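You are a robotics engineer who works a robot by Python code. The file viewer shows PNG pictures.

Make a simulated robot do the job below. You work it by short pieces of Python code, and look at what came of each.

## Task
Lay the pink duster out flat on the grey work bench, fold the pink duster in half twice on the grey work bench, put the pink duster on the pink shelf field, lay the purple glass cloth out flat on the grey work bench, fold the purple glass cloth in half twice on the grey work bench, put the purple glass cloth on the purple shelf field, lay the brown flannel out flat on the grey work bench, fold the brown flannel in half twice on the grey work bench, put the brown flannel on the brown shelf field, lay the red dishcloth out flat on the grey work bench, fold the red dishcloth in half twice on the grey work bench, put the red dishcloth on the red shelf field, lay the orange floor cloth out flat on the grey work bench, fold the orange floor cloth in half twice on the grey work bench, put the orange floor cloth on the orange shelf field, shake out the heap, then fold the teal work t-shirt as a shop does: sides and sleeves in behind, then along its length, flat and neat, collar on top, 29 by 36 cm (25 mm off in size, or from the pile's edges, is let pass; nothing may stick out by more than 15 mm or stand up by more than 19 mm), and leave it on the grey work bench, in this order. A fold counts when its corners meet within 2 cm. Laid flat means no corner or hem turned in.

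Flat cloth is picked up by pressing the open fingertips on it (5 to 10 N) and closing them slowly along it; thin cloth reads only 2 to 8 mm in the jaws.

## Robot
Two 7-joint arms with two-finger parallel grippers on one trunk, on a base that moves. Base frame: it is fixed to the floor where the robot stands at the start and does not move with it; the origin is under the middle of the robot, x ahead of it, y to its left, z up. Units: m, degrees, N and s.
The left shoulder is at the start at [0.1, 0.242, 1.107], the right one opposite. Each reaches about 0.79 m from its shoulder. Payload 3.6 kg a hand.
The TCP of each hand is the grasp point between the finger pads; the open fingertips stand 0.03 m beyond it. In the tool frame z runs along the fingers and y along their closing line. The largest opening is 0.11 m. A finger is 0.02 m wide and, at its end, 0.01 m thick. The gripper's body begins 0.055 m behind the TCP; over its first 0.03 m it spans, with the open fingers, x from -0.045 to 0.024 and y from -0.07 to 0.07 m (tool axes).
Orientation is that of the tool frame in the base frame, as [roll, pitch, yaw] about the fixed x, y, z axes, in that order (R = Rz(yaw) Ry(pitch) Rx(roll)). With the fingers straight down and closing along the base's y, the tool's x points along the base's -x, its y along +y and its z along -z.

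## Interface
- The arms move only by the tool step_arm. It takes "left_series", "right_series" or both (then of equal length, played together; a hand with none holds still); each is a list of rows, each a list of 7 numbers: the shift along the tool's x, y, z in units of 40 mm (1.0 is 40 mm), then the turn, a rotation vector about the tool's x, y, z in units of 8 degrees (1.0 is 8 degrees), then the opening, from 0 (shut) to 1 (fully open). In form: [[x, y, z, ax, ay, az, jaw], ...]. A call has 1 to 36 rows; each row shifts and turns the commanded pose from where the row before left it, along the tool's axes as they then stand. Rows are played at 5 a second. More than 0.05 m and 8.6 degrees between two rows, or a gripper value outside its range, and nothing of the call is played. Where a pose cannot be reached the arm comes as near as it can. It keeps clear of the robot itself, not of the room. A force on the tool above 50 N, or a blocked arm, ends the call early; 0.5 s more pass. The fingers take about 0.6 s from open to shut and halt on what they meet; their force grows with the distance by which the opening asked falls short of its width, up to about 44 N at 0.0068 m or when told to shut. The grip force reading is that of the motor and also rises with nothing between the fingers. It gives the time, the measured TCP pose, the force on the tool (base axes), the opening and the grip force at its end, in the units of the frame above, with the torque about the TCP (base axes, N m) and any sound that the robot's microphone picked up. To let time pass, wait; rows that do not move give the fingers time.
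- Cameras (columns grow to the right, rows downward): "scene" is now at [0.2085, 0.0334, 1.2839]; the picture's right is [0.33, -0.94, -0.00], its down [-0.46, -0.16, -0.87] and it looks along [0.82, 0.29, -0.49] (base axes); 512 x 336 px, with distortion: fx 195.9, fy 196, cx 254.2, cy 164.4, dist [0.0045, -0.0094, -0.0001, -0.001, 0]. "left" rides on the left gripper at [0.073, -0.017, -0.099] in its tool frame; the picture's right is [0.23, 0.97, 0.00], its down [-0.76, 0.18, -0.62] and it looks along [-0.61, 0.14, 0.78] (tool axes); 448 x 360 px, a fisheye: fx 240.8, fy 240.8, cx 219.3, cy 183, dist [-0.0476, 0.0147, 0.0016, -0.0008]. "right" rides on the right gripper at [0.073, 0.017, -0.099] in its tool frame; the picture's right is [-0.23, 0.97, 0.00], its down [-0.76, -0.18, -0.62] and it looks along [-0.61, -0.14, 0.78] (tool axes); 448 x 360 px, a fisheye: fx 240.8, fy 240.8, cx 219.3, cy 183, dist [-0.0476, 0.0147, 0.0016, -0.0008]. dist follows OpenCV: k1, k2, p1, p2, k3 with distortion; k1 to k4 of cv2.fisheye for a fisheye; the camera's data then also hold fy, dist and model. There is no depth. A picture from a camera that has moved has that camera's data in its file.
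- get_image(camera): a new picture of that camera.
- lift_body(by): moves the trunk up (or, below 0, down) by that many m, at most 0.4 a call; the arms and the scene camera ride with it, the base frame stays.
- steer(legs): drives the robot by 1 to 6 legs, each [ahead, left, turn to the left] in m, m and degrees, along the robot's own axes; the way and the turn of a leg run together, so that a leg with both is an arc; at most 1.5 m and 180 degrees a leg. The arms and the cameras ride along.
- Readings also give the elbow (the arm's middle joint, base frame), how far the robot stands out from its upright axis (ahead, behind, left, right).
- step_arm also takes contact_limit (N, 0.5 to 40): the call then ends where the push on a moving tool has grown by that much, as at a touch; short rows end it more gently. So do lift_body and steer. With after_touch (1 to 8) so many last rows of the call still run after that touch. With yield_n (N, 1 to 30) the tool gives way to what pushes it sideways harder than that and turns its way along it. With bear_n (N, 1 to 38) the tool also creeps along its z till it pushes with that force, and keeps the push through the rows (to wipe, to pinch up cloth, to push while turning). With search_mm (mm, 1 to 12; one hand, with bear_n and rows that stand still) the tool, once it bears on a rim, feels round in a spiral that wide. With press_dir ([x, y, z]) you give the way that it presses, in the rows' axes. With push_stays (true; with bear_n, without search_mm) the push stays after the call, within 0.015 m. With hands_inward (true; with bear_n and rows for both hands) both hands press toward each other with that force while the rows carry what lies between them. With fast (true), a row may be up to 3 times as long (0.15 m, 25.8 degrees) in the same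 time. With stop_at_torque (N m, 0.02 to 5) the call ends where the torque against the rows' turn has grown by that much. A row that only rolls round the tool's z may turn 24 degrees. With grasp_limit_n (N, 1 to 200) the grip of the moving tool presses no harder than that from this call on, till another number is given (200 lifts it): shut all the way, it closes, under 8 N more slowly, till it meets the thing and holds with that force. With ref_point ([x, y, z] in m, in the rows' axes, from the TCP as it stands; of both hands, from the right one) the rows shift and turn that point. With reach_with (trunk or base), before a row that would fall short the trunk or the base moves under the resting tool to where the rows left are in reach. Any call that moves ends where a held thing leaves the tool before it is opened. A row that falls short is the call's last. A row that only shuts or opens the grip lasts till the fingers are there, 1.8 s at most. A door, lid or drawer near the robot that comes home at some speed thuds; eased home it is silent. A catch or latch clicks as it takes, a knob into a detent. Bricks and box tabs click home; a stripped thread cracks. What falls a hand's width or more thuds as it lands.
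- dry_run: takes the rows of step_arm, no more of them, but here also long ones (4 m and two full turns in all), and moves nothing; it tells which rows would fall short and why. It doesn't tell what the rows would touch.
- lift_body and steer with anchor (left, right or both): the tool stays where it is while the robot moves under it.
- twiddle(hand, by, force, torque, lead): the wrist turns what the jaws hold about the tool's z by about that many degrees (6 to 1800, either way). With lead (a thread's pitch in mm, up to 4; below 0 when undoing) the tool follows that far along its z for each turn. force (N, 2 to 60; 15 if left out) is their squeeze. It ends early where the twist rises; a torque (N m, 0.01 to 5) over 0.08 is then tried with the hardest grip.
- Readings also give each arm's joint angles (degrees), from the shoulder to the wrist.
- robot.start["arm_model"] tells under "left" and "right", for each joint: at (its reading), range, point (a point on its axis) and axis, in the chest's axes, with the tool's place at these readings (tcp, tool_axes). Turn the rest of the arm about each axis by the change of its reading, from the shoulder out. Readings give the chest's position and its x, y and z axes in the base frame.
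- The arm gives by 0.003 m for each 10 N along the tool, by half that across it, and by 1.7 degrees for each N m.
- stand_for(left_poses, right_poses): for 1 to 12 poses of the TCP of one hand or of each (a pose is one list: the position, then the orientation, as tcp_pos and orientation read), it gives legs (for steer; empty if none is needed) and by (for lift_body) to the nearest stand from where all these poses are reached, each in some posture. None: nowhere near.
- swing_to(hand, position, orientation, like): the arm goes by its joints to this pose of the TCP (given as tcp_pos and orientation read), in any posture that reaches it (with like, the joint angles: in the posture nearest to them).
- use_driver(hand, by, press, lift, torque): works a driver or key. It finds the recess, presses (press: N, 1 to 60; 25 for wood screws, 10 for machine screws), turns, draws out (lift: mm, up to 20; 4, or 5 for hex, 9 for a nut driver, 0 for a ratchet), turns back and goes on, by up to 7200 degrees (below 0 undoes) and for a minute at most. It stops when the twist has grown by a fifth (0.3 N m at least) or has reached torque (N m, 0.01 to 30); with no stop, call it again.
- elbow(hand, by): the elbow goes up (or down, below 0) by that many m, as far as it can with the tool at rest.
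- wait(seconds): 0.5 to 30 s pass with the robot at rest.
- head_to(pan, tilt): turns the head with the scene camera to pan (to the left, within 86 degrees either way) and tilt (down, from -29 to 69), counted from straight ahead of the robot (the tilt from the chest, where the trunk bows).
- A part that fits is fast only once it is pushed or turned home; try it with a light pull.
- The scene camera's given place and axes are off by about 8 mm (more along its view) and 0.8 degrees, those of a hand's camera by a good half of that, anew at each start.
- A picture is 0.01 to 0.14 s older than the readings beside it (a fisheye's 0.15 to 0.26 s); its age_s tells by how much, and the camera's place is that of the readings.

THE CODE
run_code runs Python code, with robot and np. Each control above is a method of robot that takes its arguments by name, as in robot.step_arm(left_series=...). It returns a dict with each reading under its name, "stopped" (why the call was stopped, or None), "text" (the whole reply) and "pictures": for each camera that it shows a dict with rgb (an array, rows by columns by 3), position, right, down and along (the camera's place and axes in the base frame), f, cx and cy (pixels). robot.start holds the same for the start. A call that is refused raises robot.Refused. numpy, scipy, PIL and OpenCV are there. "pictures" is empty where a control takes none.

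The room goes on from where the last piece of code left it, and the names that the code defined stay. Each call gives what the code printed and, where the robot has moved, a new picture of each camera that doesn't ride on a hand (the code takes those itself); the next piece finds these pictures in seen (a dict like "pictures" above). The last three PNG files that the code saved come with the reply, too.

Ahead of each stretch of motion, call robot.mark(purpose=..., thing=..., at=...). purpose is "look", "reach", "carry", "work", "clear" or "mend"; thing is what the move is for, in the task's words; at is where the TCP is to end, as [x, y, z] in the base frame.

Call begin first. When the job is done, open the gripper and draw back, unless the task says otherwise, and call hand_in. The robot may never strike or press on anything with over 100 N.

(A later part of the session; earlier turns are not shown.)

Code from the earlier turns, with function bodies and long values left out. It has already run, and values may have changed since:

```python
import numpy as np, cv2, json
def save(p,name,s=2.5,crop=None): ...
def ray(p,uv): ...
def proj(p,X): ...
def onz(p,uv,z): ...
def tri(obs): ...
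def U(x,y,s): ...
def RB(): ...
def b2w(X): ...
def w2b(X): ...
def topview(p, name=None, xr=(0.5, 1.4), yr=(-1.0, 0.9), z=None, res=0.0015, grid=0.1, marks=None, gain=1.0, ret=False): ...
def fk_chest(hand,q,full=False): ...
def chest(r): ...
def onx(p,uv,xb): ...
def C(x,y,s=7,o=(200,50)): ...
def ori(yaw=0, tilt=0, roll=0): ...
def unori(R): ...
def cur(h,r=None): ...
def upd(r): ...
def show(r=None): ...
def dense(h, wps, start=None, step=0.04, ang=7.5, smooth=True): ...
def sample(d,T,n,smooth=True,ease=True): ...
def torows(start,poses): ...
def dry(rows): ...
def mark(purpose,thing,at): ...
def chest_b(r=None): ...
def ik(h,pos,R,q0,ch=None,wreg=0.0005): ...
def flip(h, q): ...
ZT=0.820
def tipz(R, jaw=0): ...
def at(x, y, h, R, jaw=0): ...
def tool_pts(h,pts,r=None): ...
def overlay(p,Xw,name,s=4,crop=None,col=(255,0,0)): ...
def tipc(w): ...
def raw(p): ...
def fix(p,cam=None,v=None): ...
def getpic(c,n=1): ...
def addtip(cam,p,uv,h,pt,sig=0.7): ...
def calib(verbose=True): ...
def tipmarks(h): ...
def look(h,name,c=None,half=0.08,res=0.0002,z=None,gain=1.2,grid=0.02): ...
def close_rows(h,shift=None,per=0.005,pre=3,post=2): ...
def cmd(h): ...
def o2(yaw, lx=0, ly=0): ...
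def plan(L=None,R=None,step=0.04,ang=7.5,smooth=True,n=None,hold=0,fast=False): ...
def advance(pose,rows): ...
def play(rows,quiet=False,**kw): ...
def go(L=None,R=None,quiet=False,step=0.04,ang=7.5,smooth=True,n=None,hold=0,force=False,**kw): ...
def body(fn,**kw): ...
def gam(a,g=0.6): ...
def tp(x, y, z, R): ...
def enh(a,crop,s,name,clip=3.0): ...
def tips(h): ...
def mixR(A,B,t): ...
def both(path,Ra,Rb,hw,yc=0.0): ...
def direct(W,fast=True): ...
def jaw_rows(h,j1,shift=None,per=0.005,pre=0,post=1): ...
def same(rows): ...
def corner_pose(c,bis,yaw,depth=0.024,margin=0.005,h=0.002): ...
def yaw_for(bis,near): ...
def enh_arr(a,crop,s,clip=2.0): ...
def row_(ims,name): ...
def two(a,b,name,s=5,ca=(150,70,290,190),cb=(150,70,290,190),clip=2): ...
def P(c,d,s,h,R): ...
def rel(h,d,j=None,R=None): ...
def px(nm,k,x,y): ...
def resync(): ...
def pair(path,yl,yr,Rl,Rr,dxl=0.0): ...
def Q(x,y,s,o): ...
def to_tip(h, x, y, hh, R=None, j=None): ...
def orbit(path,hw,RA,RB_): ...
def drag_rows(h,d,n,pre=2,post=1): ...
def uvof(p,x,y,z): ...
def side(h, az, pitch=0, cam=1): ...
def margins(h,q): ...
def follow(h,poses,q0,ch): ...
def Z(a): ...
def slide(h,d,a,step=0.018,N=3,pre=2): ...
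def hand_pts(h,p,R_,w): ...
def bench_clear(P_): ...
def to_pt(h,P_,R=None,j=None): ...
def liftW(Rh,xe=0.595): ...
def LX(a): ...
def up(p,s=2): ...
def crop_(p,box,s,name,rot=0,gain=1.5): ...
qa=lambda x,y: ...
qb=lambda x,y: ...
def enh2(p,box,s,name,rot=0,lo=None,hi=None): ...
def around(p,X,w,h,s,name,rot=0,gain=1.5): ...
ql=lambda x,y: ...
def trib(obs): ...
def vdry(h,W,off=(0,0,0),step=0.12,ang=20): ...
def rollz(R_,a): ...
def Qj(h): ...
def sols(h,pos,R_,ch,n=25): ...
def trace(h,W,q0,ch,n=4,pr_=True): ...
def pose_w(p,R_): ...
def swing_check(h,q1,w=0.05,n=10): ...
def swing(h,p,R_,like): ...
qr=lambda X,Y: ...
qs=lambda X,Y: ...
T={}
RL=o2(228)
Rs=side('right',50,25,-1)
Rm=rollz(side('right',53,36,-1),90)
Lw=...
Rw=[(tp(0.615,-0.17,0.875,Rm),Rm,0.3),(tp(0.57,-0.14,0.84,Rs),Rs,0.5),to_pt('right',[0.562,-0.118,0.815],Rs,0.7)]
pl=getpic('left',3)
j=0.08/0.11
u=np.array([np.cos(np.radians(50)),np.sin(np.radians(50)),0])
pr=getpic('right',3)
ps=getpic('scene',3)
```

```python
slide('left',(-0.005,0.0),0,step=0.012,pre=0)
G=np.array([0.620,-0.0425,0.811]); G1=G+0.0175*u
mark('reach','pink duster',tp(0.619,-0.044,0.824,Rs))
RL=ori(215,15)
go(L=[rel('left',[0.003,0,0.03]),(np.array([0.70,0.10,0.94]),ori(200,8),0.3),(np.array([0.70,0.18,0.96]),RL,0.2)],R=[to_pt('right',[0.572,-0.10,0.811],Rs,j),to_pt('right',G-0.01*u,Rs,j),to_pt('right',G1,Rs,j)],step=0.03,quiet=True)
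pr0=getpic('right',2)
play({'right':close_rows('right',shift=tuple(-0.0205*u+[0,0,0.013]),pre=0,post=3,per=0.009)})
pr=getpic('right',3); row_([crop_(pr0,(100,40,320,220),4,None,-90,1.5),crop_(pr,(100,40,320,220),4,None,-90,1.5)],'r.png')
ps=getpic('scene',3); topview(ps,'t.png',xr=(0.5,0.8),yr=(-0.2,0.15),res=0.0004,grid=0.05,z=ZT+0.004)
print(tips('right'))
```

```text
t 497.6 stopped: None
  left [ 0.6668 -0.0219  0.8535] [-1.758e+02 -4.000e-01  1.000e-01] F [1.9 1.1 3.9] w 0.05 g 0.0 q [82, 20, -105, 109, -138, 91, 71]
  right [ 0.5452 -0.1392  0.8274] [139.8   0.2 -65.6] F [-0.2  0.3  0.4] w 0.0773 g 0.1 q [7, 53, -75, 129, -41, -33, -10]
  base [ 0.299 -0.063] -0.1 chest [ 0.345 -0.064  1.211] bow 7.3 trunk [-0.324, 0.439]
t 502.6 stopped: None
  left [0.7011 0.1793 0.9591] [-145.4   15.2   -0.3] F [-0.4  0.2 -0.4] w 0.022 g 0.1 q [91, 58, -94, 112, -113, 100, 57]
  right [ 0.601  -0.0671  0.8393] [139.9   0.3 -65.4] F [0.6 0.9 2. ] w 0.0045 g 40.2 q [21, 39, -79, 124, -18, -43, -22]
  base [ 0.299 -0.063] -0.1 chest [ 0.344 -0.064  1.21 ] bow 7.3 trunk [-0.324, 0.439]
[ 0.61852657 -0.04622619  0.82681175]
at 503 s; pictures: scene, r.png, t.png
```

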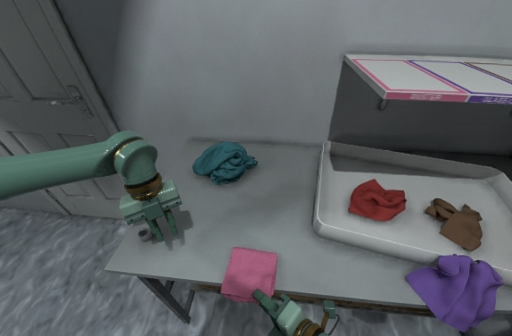

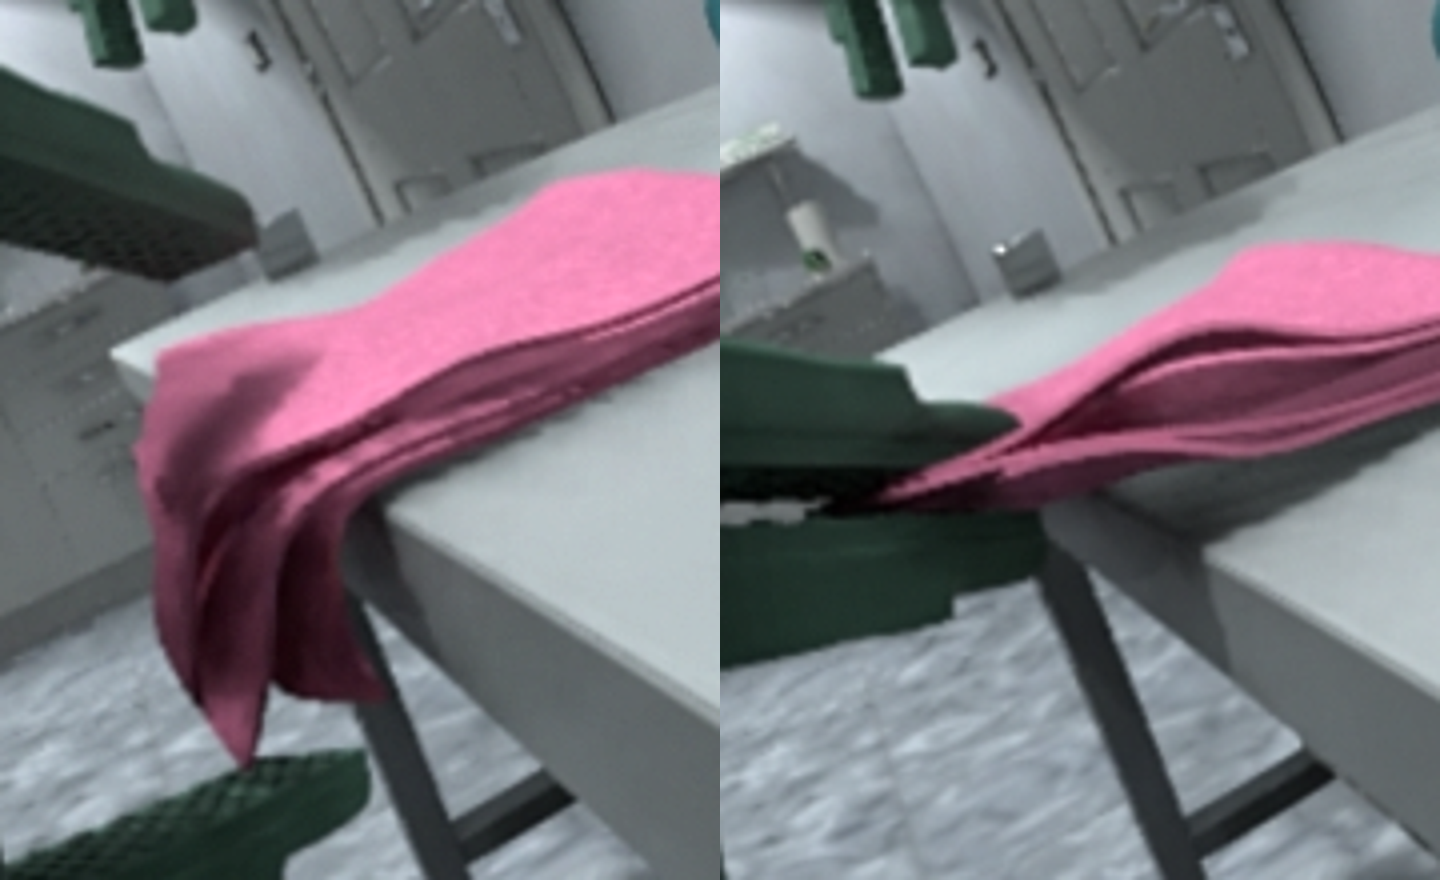

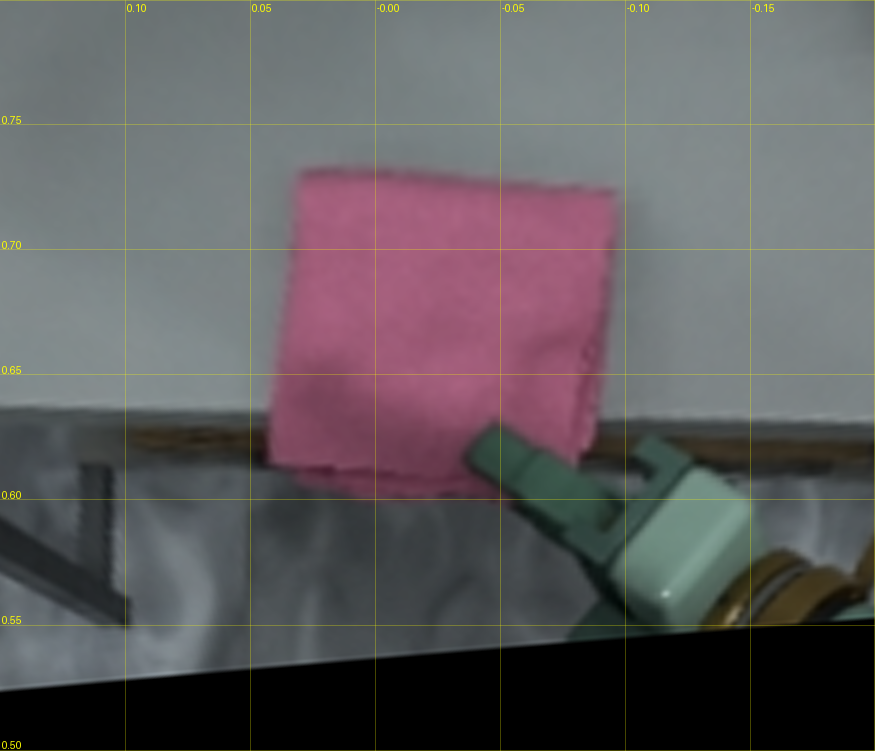

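```python
pr=getpic('right',10)
enh2(pr,(195,105,250,195),15,'r.png',-90,10,110)
crop_(pr,(195,105,250,195),15,'r2.png',-90,2.5)
```

```text
at 503 s; pictures: r.png, r2.png
```

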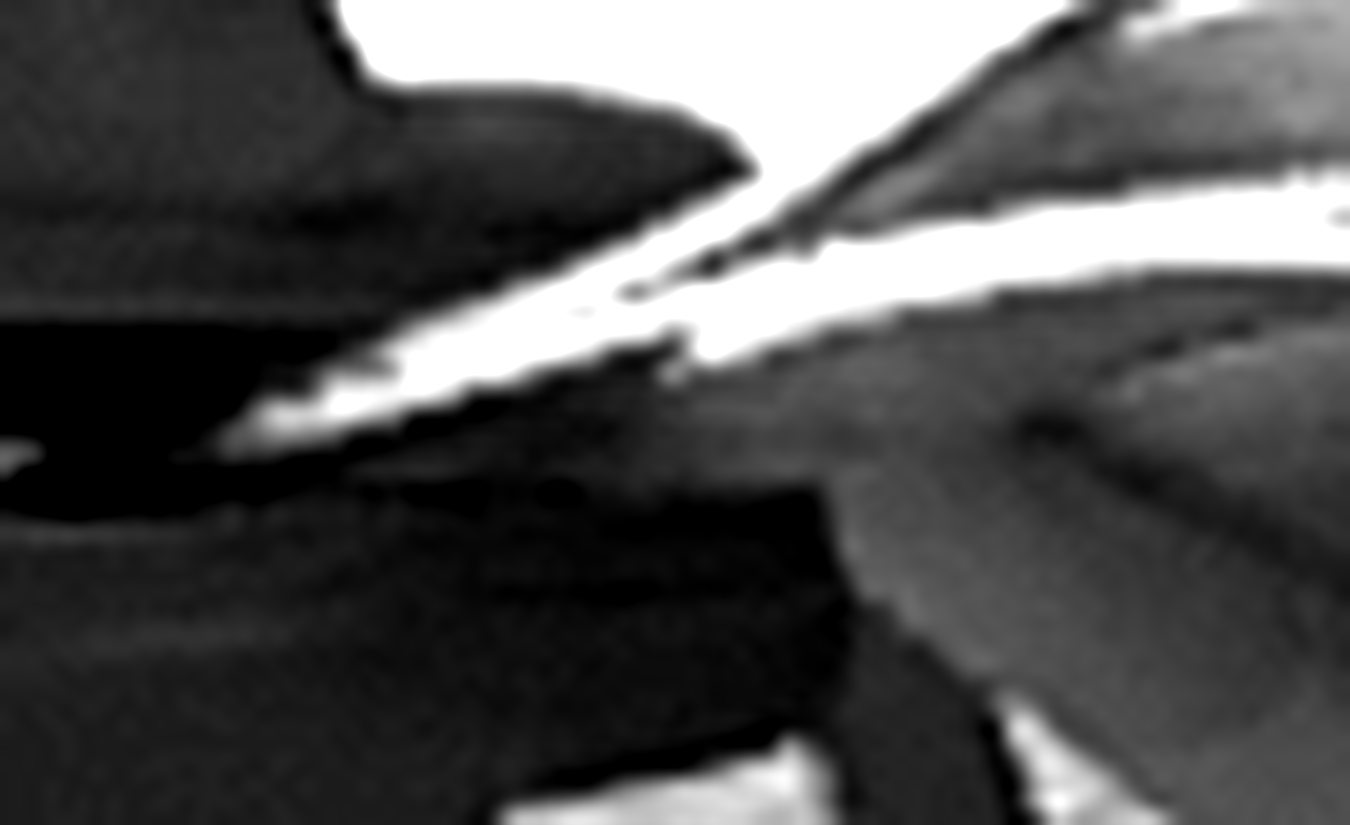

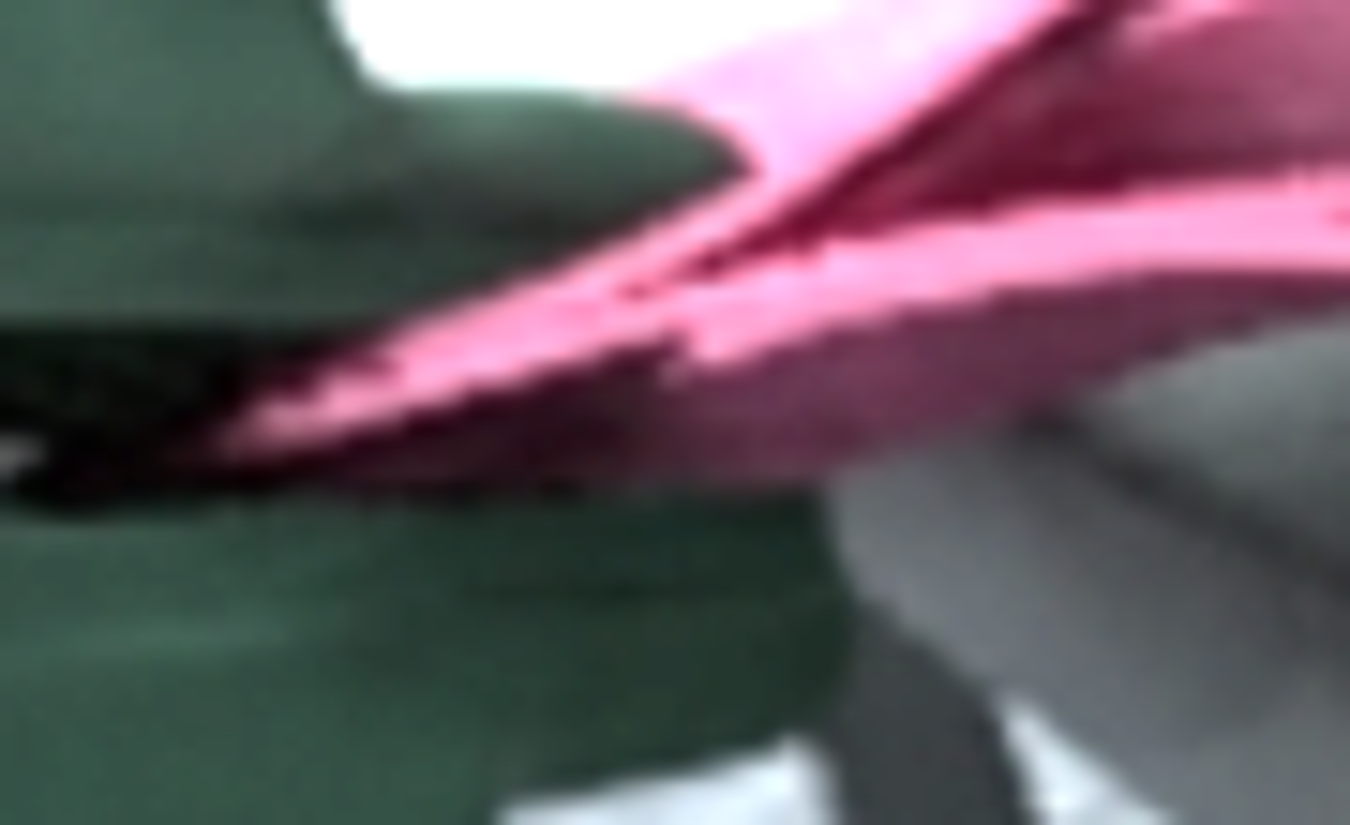

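```python
RL=o2(184); jl=0.05/0.11
mark('mend','pink duster',at(0.685,-0.028,0.005,RL,jl))
go(L=[(at(0.69,0.02,0.05,o2(192)),o2(192),jl),(at(0.686,-0.025,0.025,RL),RL,jl),to_tip('left',0.685,-0.028,0.006,RL,jl)],step=0.035,quiet=True)
play({'left':[[0,0,0,0,0,0,jl]]*3},bear_n=4,quiet=True)
go(R=[to_pt('right',[0.616,-0.049,0.818],Rs,0.03/0.11),to_pt('right',[0.604,-0.063,0.812],Rs,0.075/0.11)],step=0.008,hold=2)
pr=getpic('right',4); crop_(pr,(130,60,310,220),6,'r.png',-90,1.8)
```

```text
t 506.5 stopped: None
  left [ 0.6822 -0.0259  0.8534] [-1.763e+02  4.000e-01  1.000e-01] F [-0.4  0.   2.9] w 0.05 g 0.0 q [82, 19, -104, 105, -135, 90, 67]
  right [ 0.5863 -0.0851  0.8236] [139.8  -0.  -65.2] F [-0.3 -0.   0.3] w 0.0746 g 0.0 q [17, 42, -78, 123, -25, -39, -20]
  base [ 0.299 -0.063] -0.1 chest [ 0.344 -0.064  1.211] bow 7.3 trunk [-0.324, 0.439]
at 507 s; pictures: scene, r.png
```

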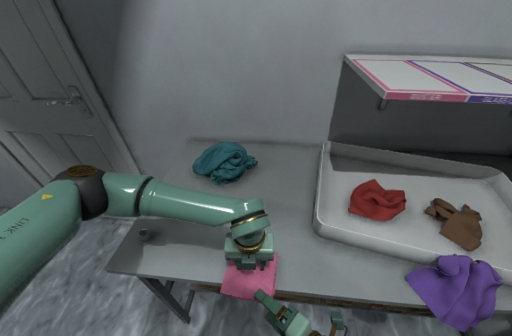

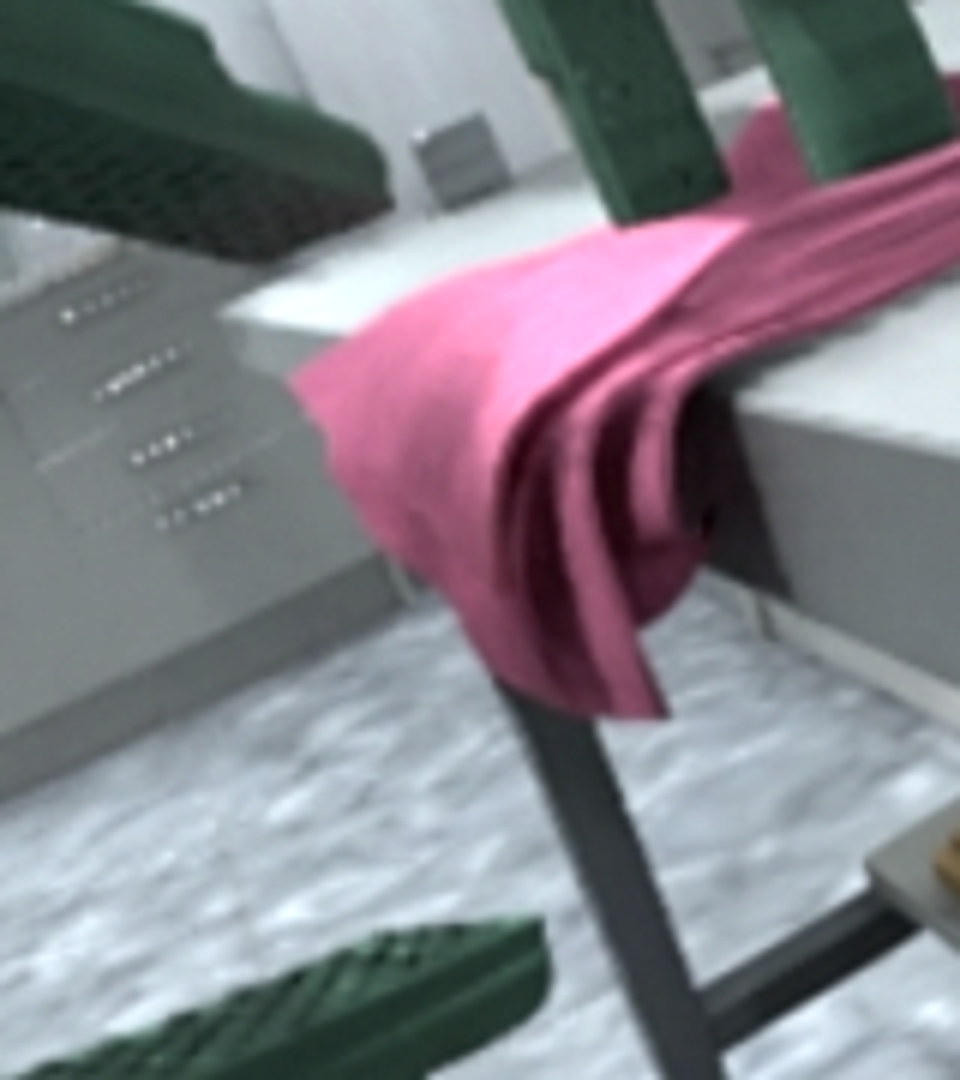

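```python
ims=[]
slide('left',(0.022,-0.008),-9,step=0.008,pre=1)
pr=getpic('right',3); ims.append(crop_(pr,(140,60,270,200),5,None,-90,1.8))
slide('left',(0.012,0.0),0,step=0.006,pre=0)
pr=getpic('right',3); ims.append(crop_(pr,(140,60,270,200),5,None,-90,1.8))
row_(ims,'r.png')
ps=getpic('scene',3); topview(ps,'t.png',xr=(0.5,0.8),yr=(-0.2,0.15),res=0.0004,grid=0.05,z=ZT+0.0)
```

```text
t 508.2 stopped: None
  left [ 0.7042 -0.0329  0.8544] [ 1.747e+02  5.000e-01 -1.000e-01] F [-1.2  1.2  3.1] w 0.05 g 0.0 q [84, 16, -105, 99, -132, 89, 55]
  right [ 0.5861 -0.0849  0.8234] [139.8  -0.  -65.2] F [ 0.6  0.3 -0.7] w 0.0746 g 0.0 q [17, 42, -78, 123, -25, -39, -20]
  base [ 0.299 -0.063] -0.1 chest [ 0.344 -0.064  1.211] bow 7.3 trunk [-0.324, 0.439]
t 509.4 stopped: None
  left [ 0.7158 -0.0338  0.8541] [174.8   0.4  -0.3] F [-0.2 -0.6  2.8] w 0.05 g 0.1 q [84, 16, -104, 97, -131, 88, 53]
  right [ 0.5863 -0.085   0.8234] [139.8  -0.  -65.2] F [-0.5  0.   0.3] w 0.0746 g 0.1 q [17, 42, -78, 123, -25, -39, -20]
  base [ 0.299 -0.063] -0.1 chest [ 0.345 -0.064  1.211] bow 7.3 trunk [-0.324, 0.439]
at 509 s; pictures: scene, r.png, t.png
```

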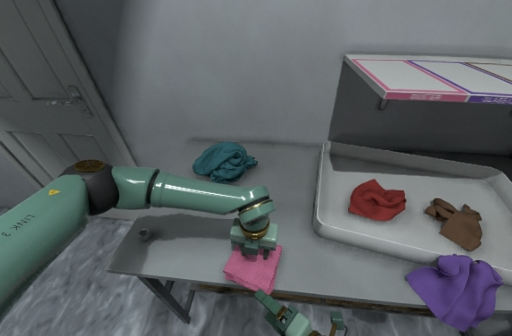

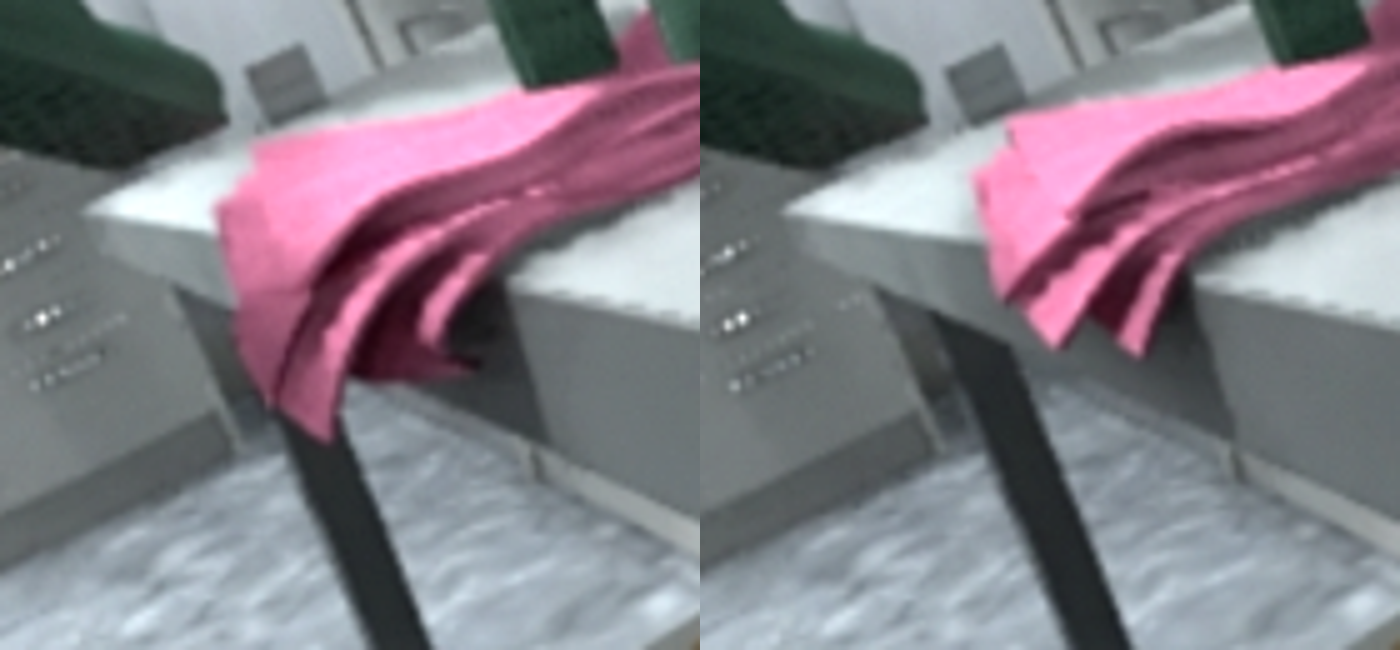

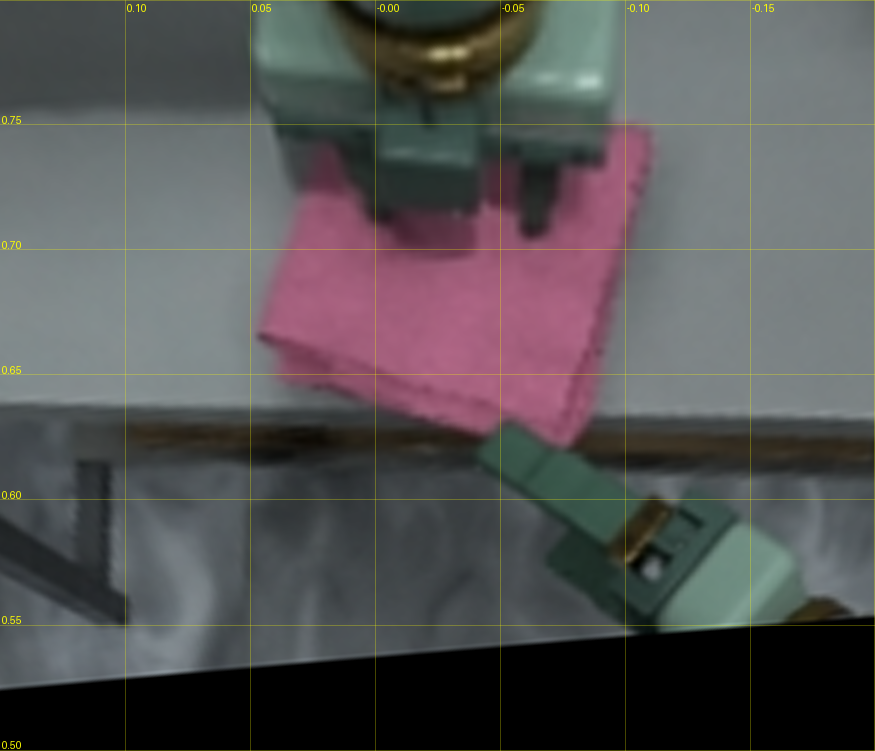

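```python
ims=[]
slide('left',(0.011,0.002),0,step=0.006,pre=0)
pr=getpic('right',3); ims.append(crop_(pr,(140,60,250,170),6,None,-90,1.5))
slide('left',(0.008,0.002),0,step=0.006,pre=0)
pr=getpic('right',3); ims.append(crop_(pr,(140,60,250,170),6,None,-90,1.5))
row_(ims,'r.png')
ps=getpic('scene',3); topview(ps,'t.png',xr=(0.55,0.8),yr=(-0.15,0.1),res=0.0003,grid=0.05,z=ZT+0.004)
```

```text
t 510.6 stopped: None
  left [ 0.7272 -0.0324  0.8531] [174.8   0.4  -0.3] F [-0.7  0.7  4.4] w 0.05 g 0.1 q [84, 16, -104, 94, -130, 88, 51]
  right [ 0.5862 -0.085   0.8234] [139.8  -0.  -65.2] F [ 0.4  0.6 -0.9] w 0.0746 g 0.1 q [17, 42, -78, 123, -25, -39, -20]
  base [ 0.299 -0.063] -0.1 chest [ 0.344 -0.065  1.211] bow 7.3 trunk [-0.324, 0.439]
t 511.4 stopped: None
  left [ 0.7362 -0.0304  0.8533] [174.8   0.4  -0.3] F [-0.6  0.1  3.6] w 0.05 g 0.1 q [84, 16, -104, 93, -129, 88, 50]
  right [ 0.5861 -0.0849  0.8235] [139.8  -0.  -65.2] F [ 0.3 -0.4 -0.3] w 0.0746 g 0.1 q [17, 42, -78, 123, -25, -39, -20]
  base [ 0.299 -0.063] -0.1 chest [ 0.344 -0.065  1.211] bow 7.3 trunk [-0.324, 0.439]
at 511 s; pictures: scene, r.png, t.png
```

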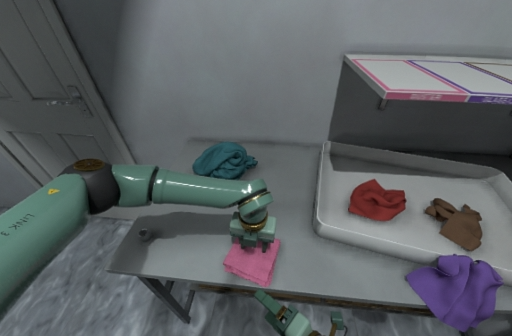

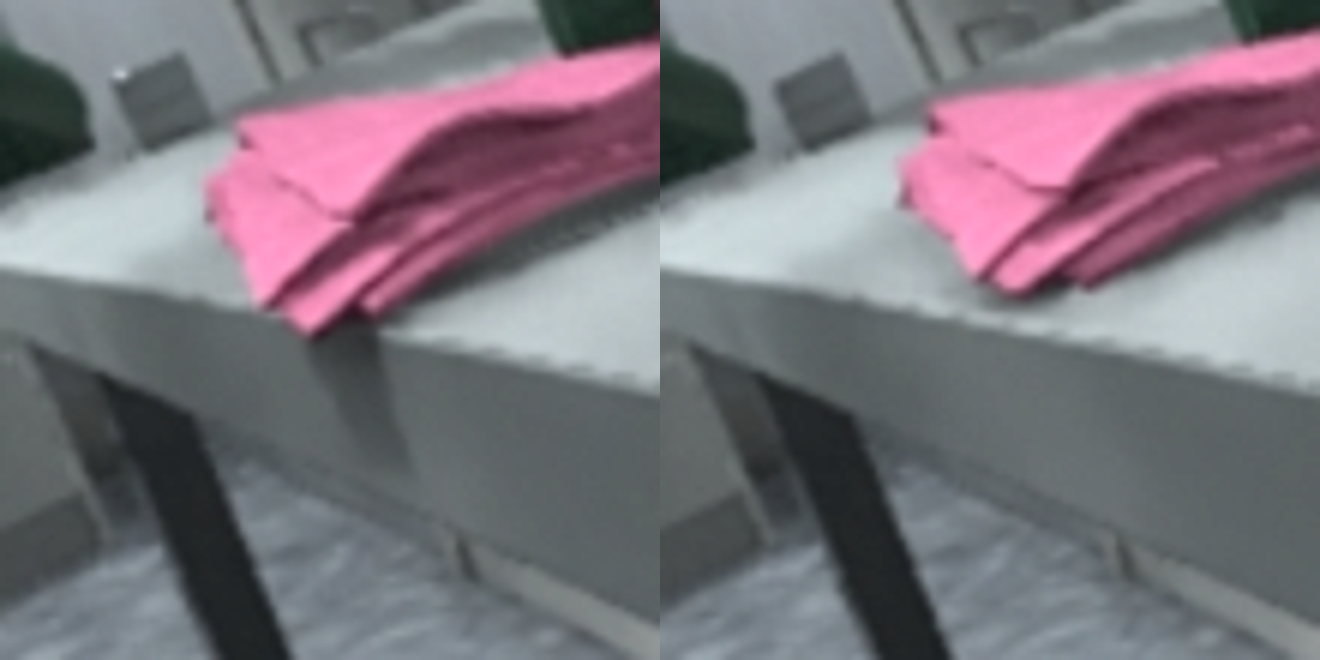

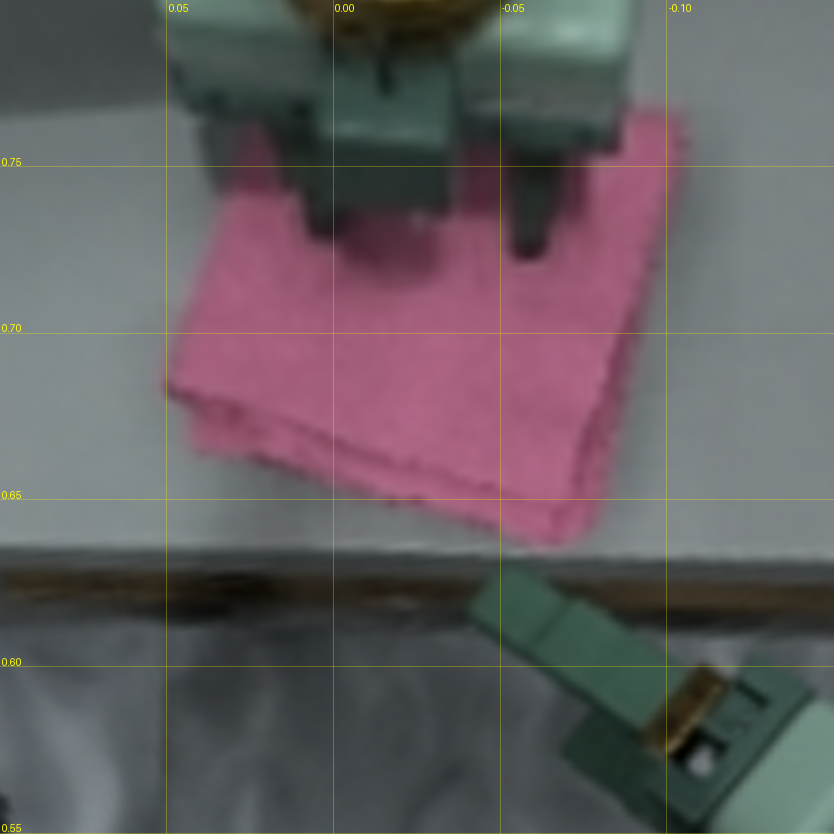

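```python
ims=[]
mark('work','pink duster',at(0.701,-0.028,0.005,o2(175),jl))
slide('left',(-0.035,0.002),0,step=0.008,pre=0)
pr=getpic('right',3); crop_(pr,(130,60,310,220),6,'r.png',-90,1.8)
ps=getpic('scene',3); topview(ps,'t.png',xr=(0.55,0.8),yr=(-0.15,0.1),res=0.0003,grid=0.05,z=ZT-0.004)
```

```text
t 513.0 stopped: None
  left [ 0.7007 -0.0284  0.8533] [ 1.748e+02  1.000e-01 -2.000e-01] F [2.  0.2 4.2] w 0.05 g 0.1 q [84, 18, -105, 101, -132, 88, 56]
  right [ 0.5863 -0.085   0.8234] [139.8  -0.  -65.2] F [-0.6  0.1 -0.1] w 0.0746 g 0.1 q [17, 42, -78, 123, -25, -39, -20]
  base [ 0.299 -0.063] -0.1 chest [ 0.345 -0.064  1.211] bow 7.3 trunk [-0.324, 0.439]
at 513 s; pictures: scene, r.png, t.png
```

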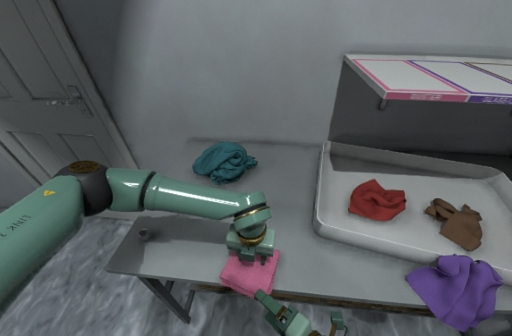

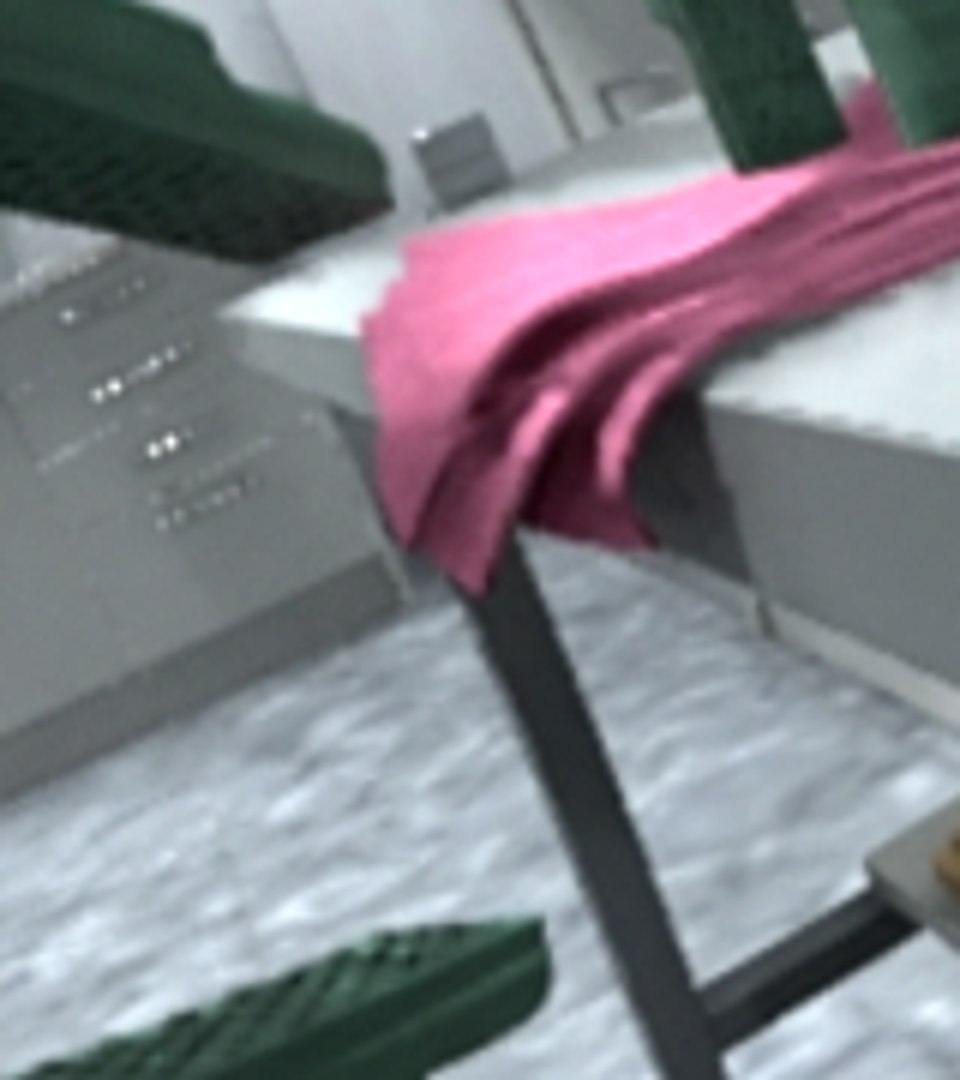

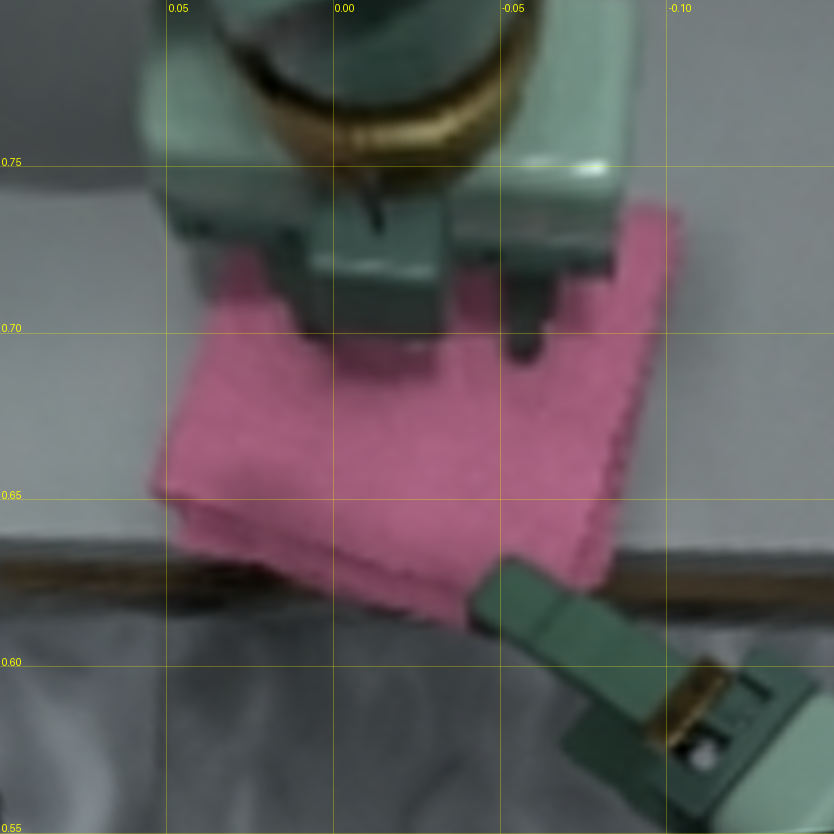

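```python
qc=lambda X,Y:(130+Y/6-.5,220-X/6-.5)
def ony(p,uv,y):
    o=w2b(p['position']); d=w2b(p['position']+ray(p,uv)[0])-o; return np.round(o+d*(y-o[1])/d[1],4)
def onx(p,uv,x):
    o=w2b(p['position']); d=w2b(p['position']+ray(p,uv)[0])-o; return np.round(o+d*(x-o[0])/d[0],4)
print('cam',w2b(pr['position']))
for n,uv in dict(Atip=(658,545),Ahinge=(612,492),B=(480,592),D=(410,548),top=(710,400),bot=(750,585)).items():
    print(n,[ony(pr,qc(*uv),y) for y in(-0.06,-0.07,-0.08)])
print(w2b(onz(pr,qc(950,448),ZT)[0]),w2b(onz(pr,qc(710,400),ZT)[0]))
```

```text
cam [ 0.5852601  -0.20730768  0.85006935]
Atip [array([ 0.6347, -0.06  ,  0.7976]), array([ 0.6313, -0.07  ,  0.8012]), array([ 0.628 , -0.08  ,  0.8047])]
Ahinge [array([ 0.6318, -0.06  ,  0.8056]), array([ 0.6287, -0.07  ,  0.8086]), array([ 0.6255, -0.08  ,  0.8116])]
B [array([ 0.6136, -0.06  ,  0.8023]), array([ 0.6116, -0.07  ,  0.8055]), array([ 0.6097, -0.08  ,  0.8088])]
D [array([ 0.6084, -0.06  ,  0.8102]), array([ 0.6069, -0.07  ,  0.8129]), array([ 0.6053, -0.08  ,  0.8156])]
top [array([ 0.647 , -0.06  ,  0.8099]), array([ 0.6428, -0.07  ,  0.8127]), array([ 0.6386, -0.08  ,  0.8154])]
bot [array([ 0.6437, -0.06  ,  0.7878]), array([ 0.6398, -0.07  ,  0.7921]), array([ 0.6358, -0.08  ,  0.7963])]
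[ 0.63114155 -0.13299465  0.82      ] [ 0.63147294 -0.09696313  0.82      ]
at 513 s; pictures: none, as the robot has not moved
```

```python
slide('left',(0.002,-0.039),-22,step=0.010,pre=0)
pr=getpic('right',3); crop_(pr,(130,60,310,220),6,'r.png',-90,1.8)
ps=getpic('scene',3); topview(ps,'t.png',xr=(0.55,0.8),yr=(-0.2,0.05),res=0.0003,grid=0.05,z=ZT-0.004)
for az in(30,35,40):
    R_=side('right',az,25,-1); print(az,vdry('right',[(tp(0.60,-0.075,0.81,R_),R_,0.7),(tp(0.645,-0.04,0.812,R_),R_,0.7),(tp(0.62,-0.05,0.825,R_),R_,0.0)])[:150])
```

```text
t 514.2 stopped: None
  left [ 0.7025 -0.0668  0.8534] [ 1.527e+02  3.000e-01 -1.000e-01] F [-0.1  0.8  2.2] w 0.05 g 0.0 q [86, 10, -107, 95, -128, 86, 36]
  right [ 0.5863 -0.085   0.8234] [139.8  -0.  -65.2] F [0.5 0.3 0.1] w 0.0746 g 0.0 q [17, 42, -78, 123, -25, -39, -20]
  base [ 0.299 -0.063] -0.1 chest [ 0.344 -0.065  1.211] bow 7.3 trunk [-0.324, 0.439]
30 right hand would fall short: row 2 (row 2: the arm would meet the robot's body; short by 0.009 m and 1.0 degrees; the last pose is in reach with the t
35 every row is in reach
40 every row is in reach
at 514 s; pictures: scene, r.png, t.png
```

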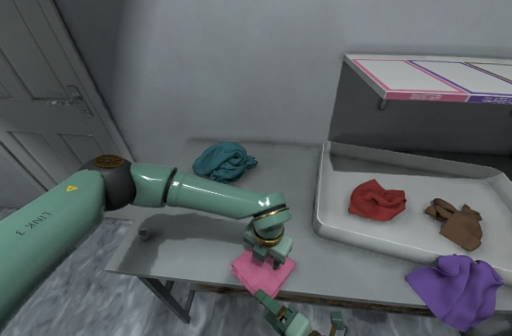

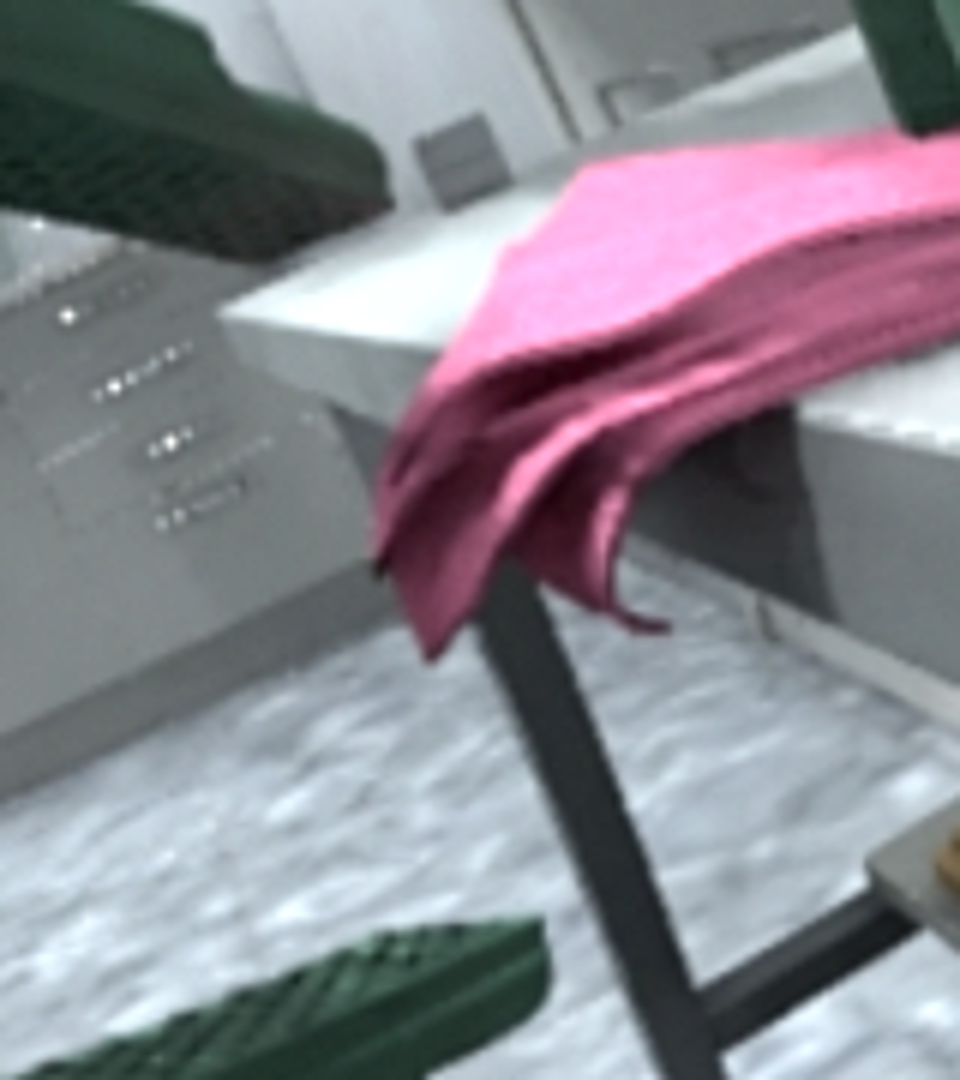

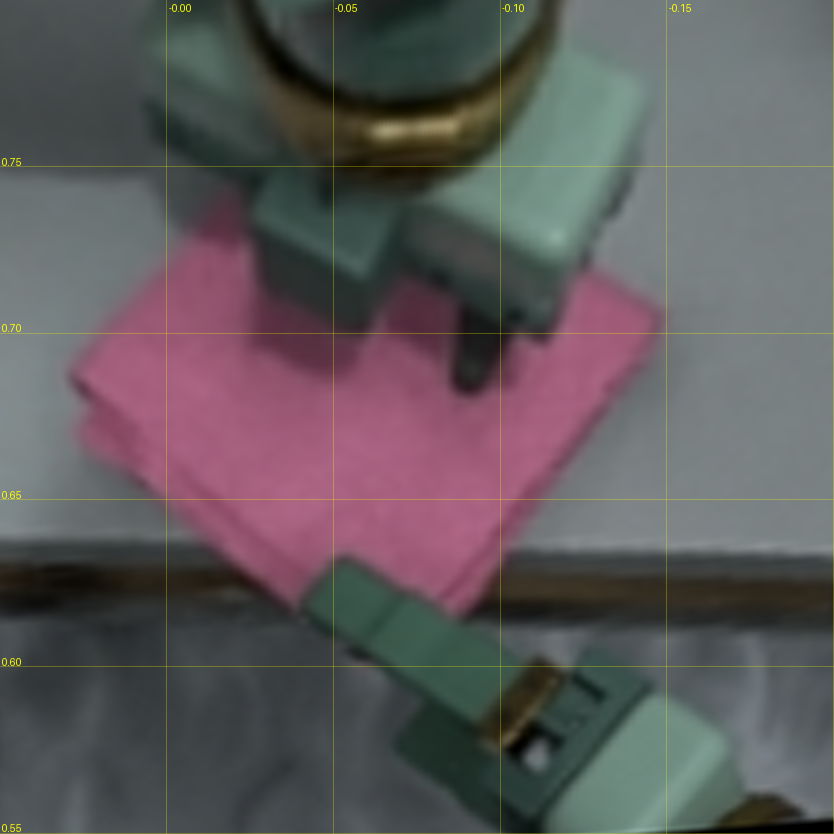

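```python
pr=getpic('right',6); prA=pr
print('slab bottom',onx(pr,qc(835,615),0.6315),onx(pr,qc(950,690),0.6315),'top',onx(pr,qc(800,405),0.6315))
for n,uv in dict(Atip=(670,628),Ahinge=(612,610),B=(430,660),D=(378,572)).items():
    print(n,[ony(pr,qc(*uv),y) for y in(-0.06,-0.07,-0.08)])
Rs=side('right',45,25,-1); j=0.085/0.11
def lowtip(P_,R_,w):  # fingertips' middle that puts the lower pad's front edge at P_
    dn=R_[:,1] if R_[2,1]<0 else -R_[:,1]
    return np.array(P_)-dn*w/2
go(R=[to_pt('right',lowtip([0.612,-0.072,0.772],Rs,0.085),Rs,j)],step=0.02,hold=1)
pr=getpic('right',6); prB=pr; crop_(pr,(130,60,310,220),6,'r.png',-90,1.8)
```

```text
slab bottom [ 0.6315 -0.107   0.8016] [ 0.6315 -0.1231  0.7992] top [ 0.6315 -0.1133  0.8209]
Atip [array([ 0.6325, -0.06  ,  0.7879]), array([ 0.6293, -0.07  ,  0.7921]), array([ 0.6261, -0.08  ,  0.7964])]
Ahinge [array([ 0.6267, -0.06  ,  0.7932]), array([ 0.6239, -0.07  ,  0.7971]), array([ 0.6211, -0.08  ,  0.801 ])]
B [array([ 0.6055, -0.06  ,  0.7979]), array([ 0.6041, -0.07  ,  0.8014]), array([ 0.6027, -0.08  ,  0.8049])]
D [array([ 0.6042, -0.06  ,  0.8094]), array([ 0.6029, -0.07  ,  0.8122]), array([ 0.6016, -0.08  ,  0.8149])]
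t 515.1 stopped: None
  left [ 0.7026 -0.0666  0.8532] [ 1.528e+02  3.000e-01 -1.000e-01] F [-0.1  0.8  3.3] w 0.05 g 0.1 q [86, 10, -107, 95, -128, 86, 36]
  right [ 0.6042 -0.0779  0.8225] [135.1   0.2 -65.3] F [ 0.6  0.2 -0.3] w 0.0847 g 0.1 q [17, 38, -76, 122, -24, -44, -18]
  base [ 0.299 -0.063] -0.1 chest [ 0.344 -0.064  1.21 ] bow 7.3 trunk [-0.324, 0.439]
at 515 s; pictures: scene, r.png
```

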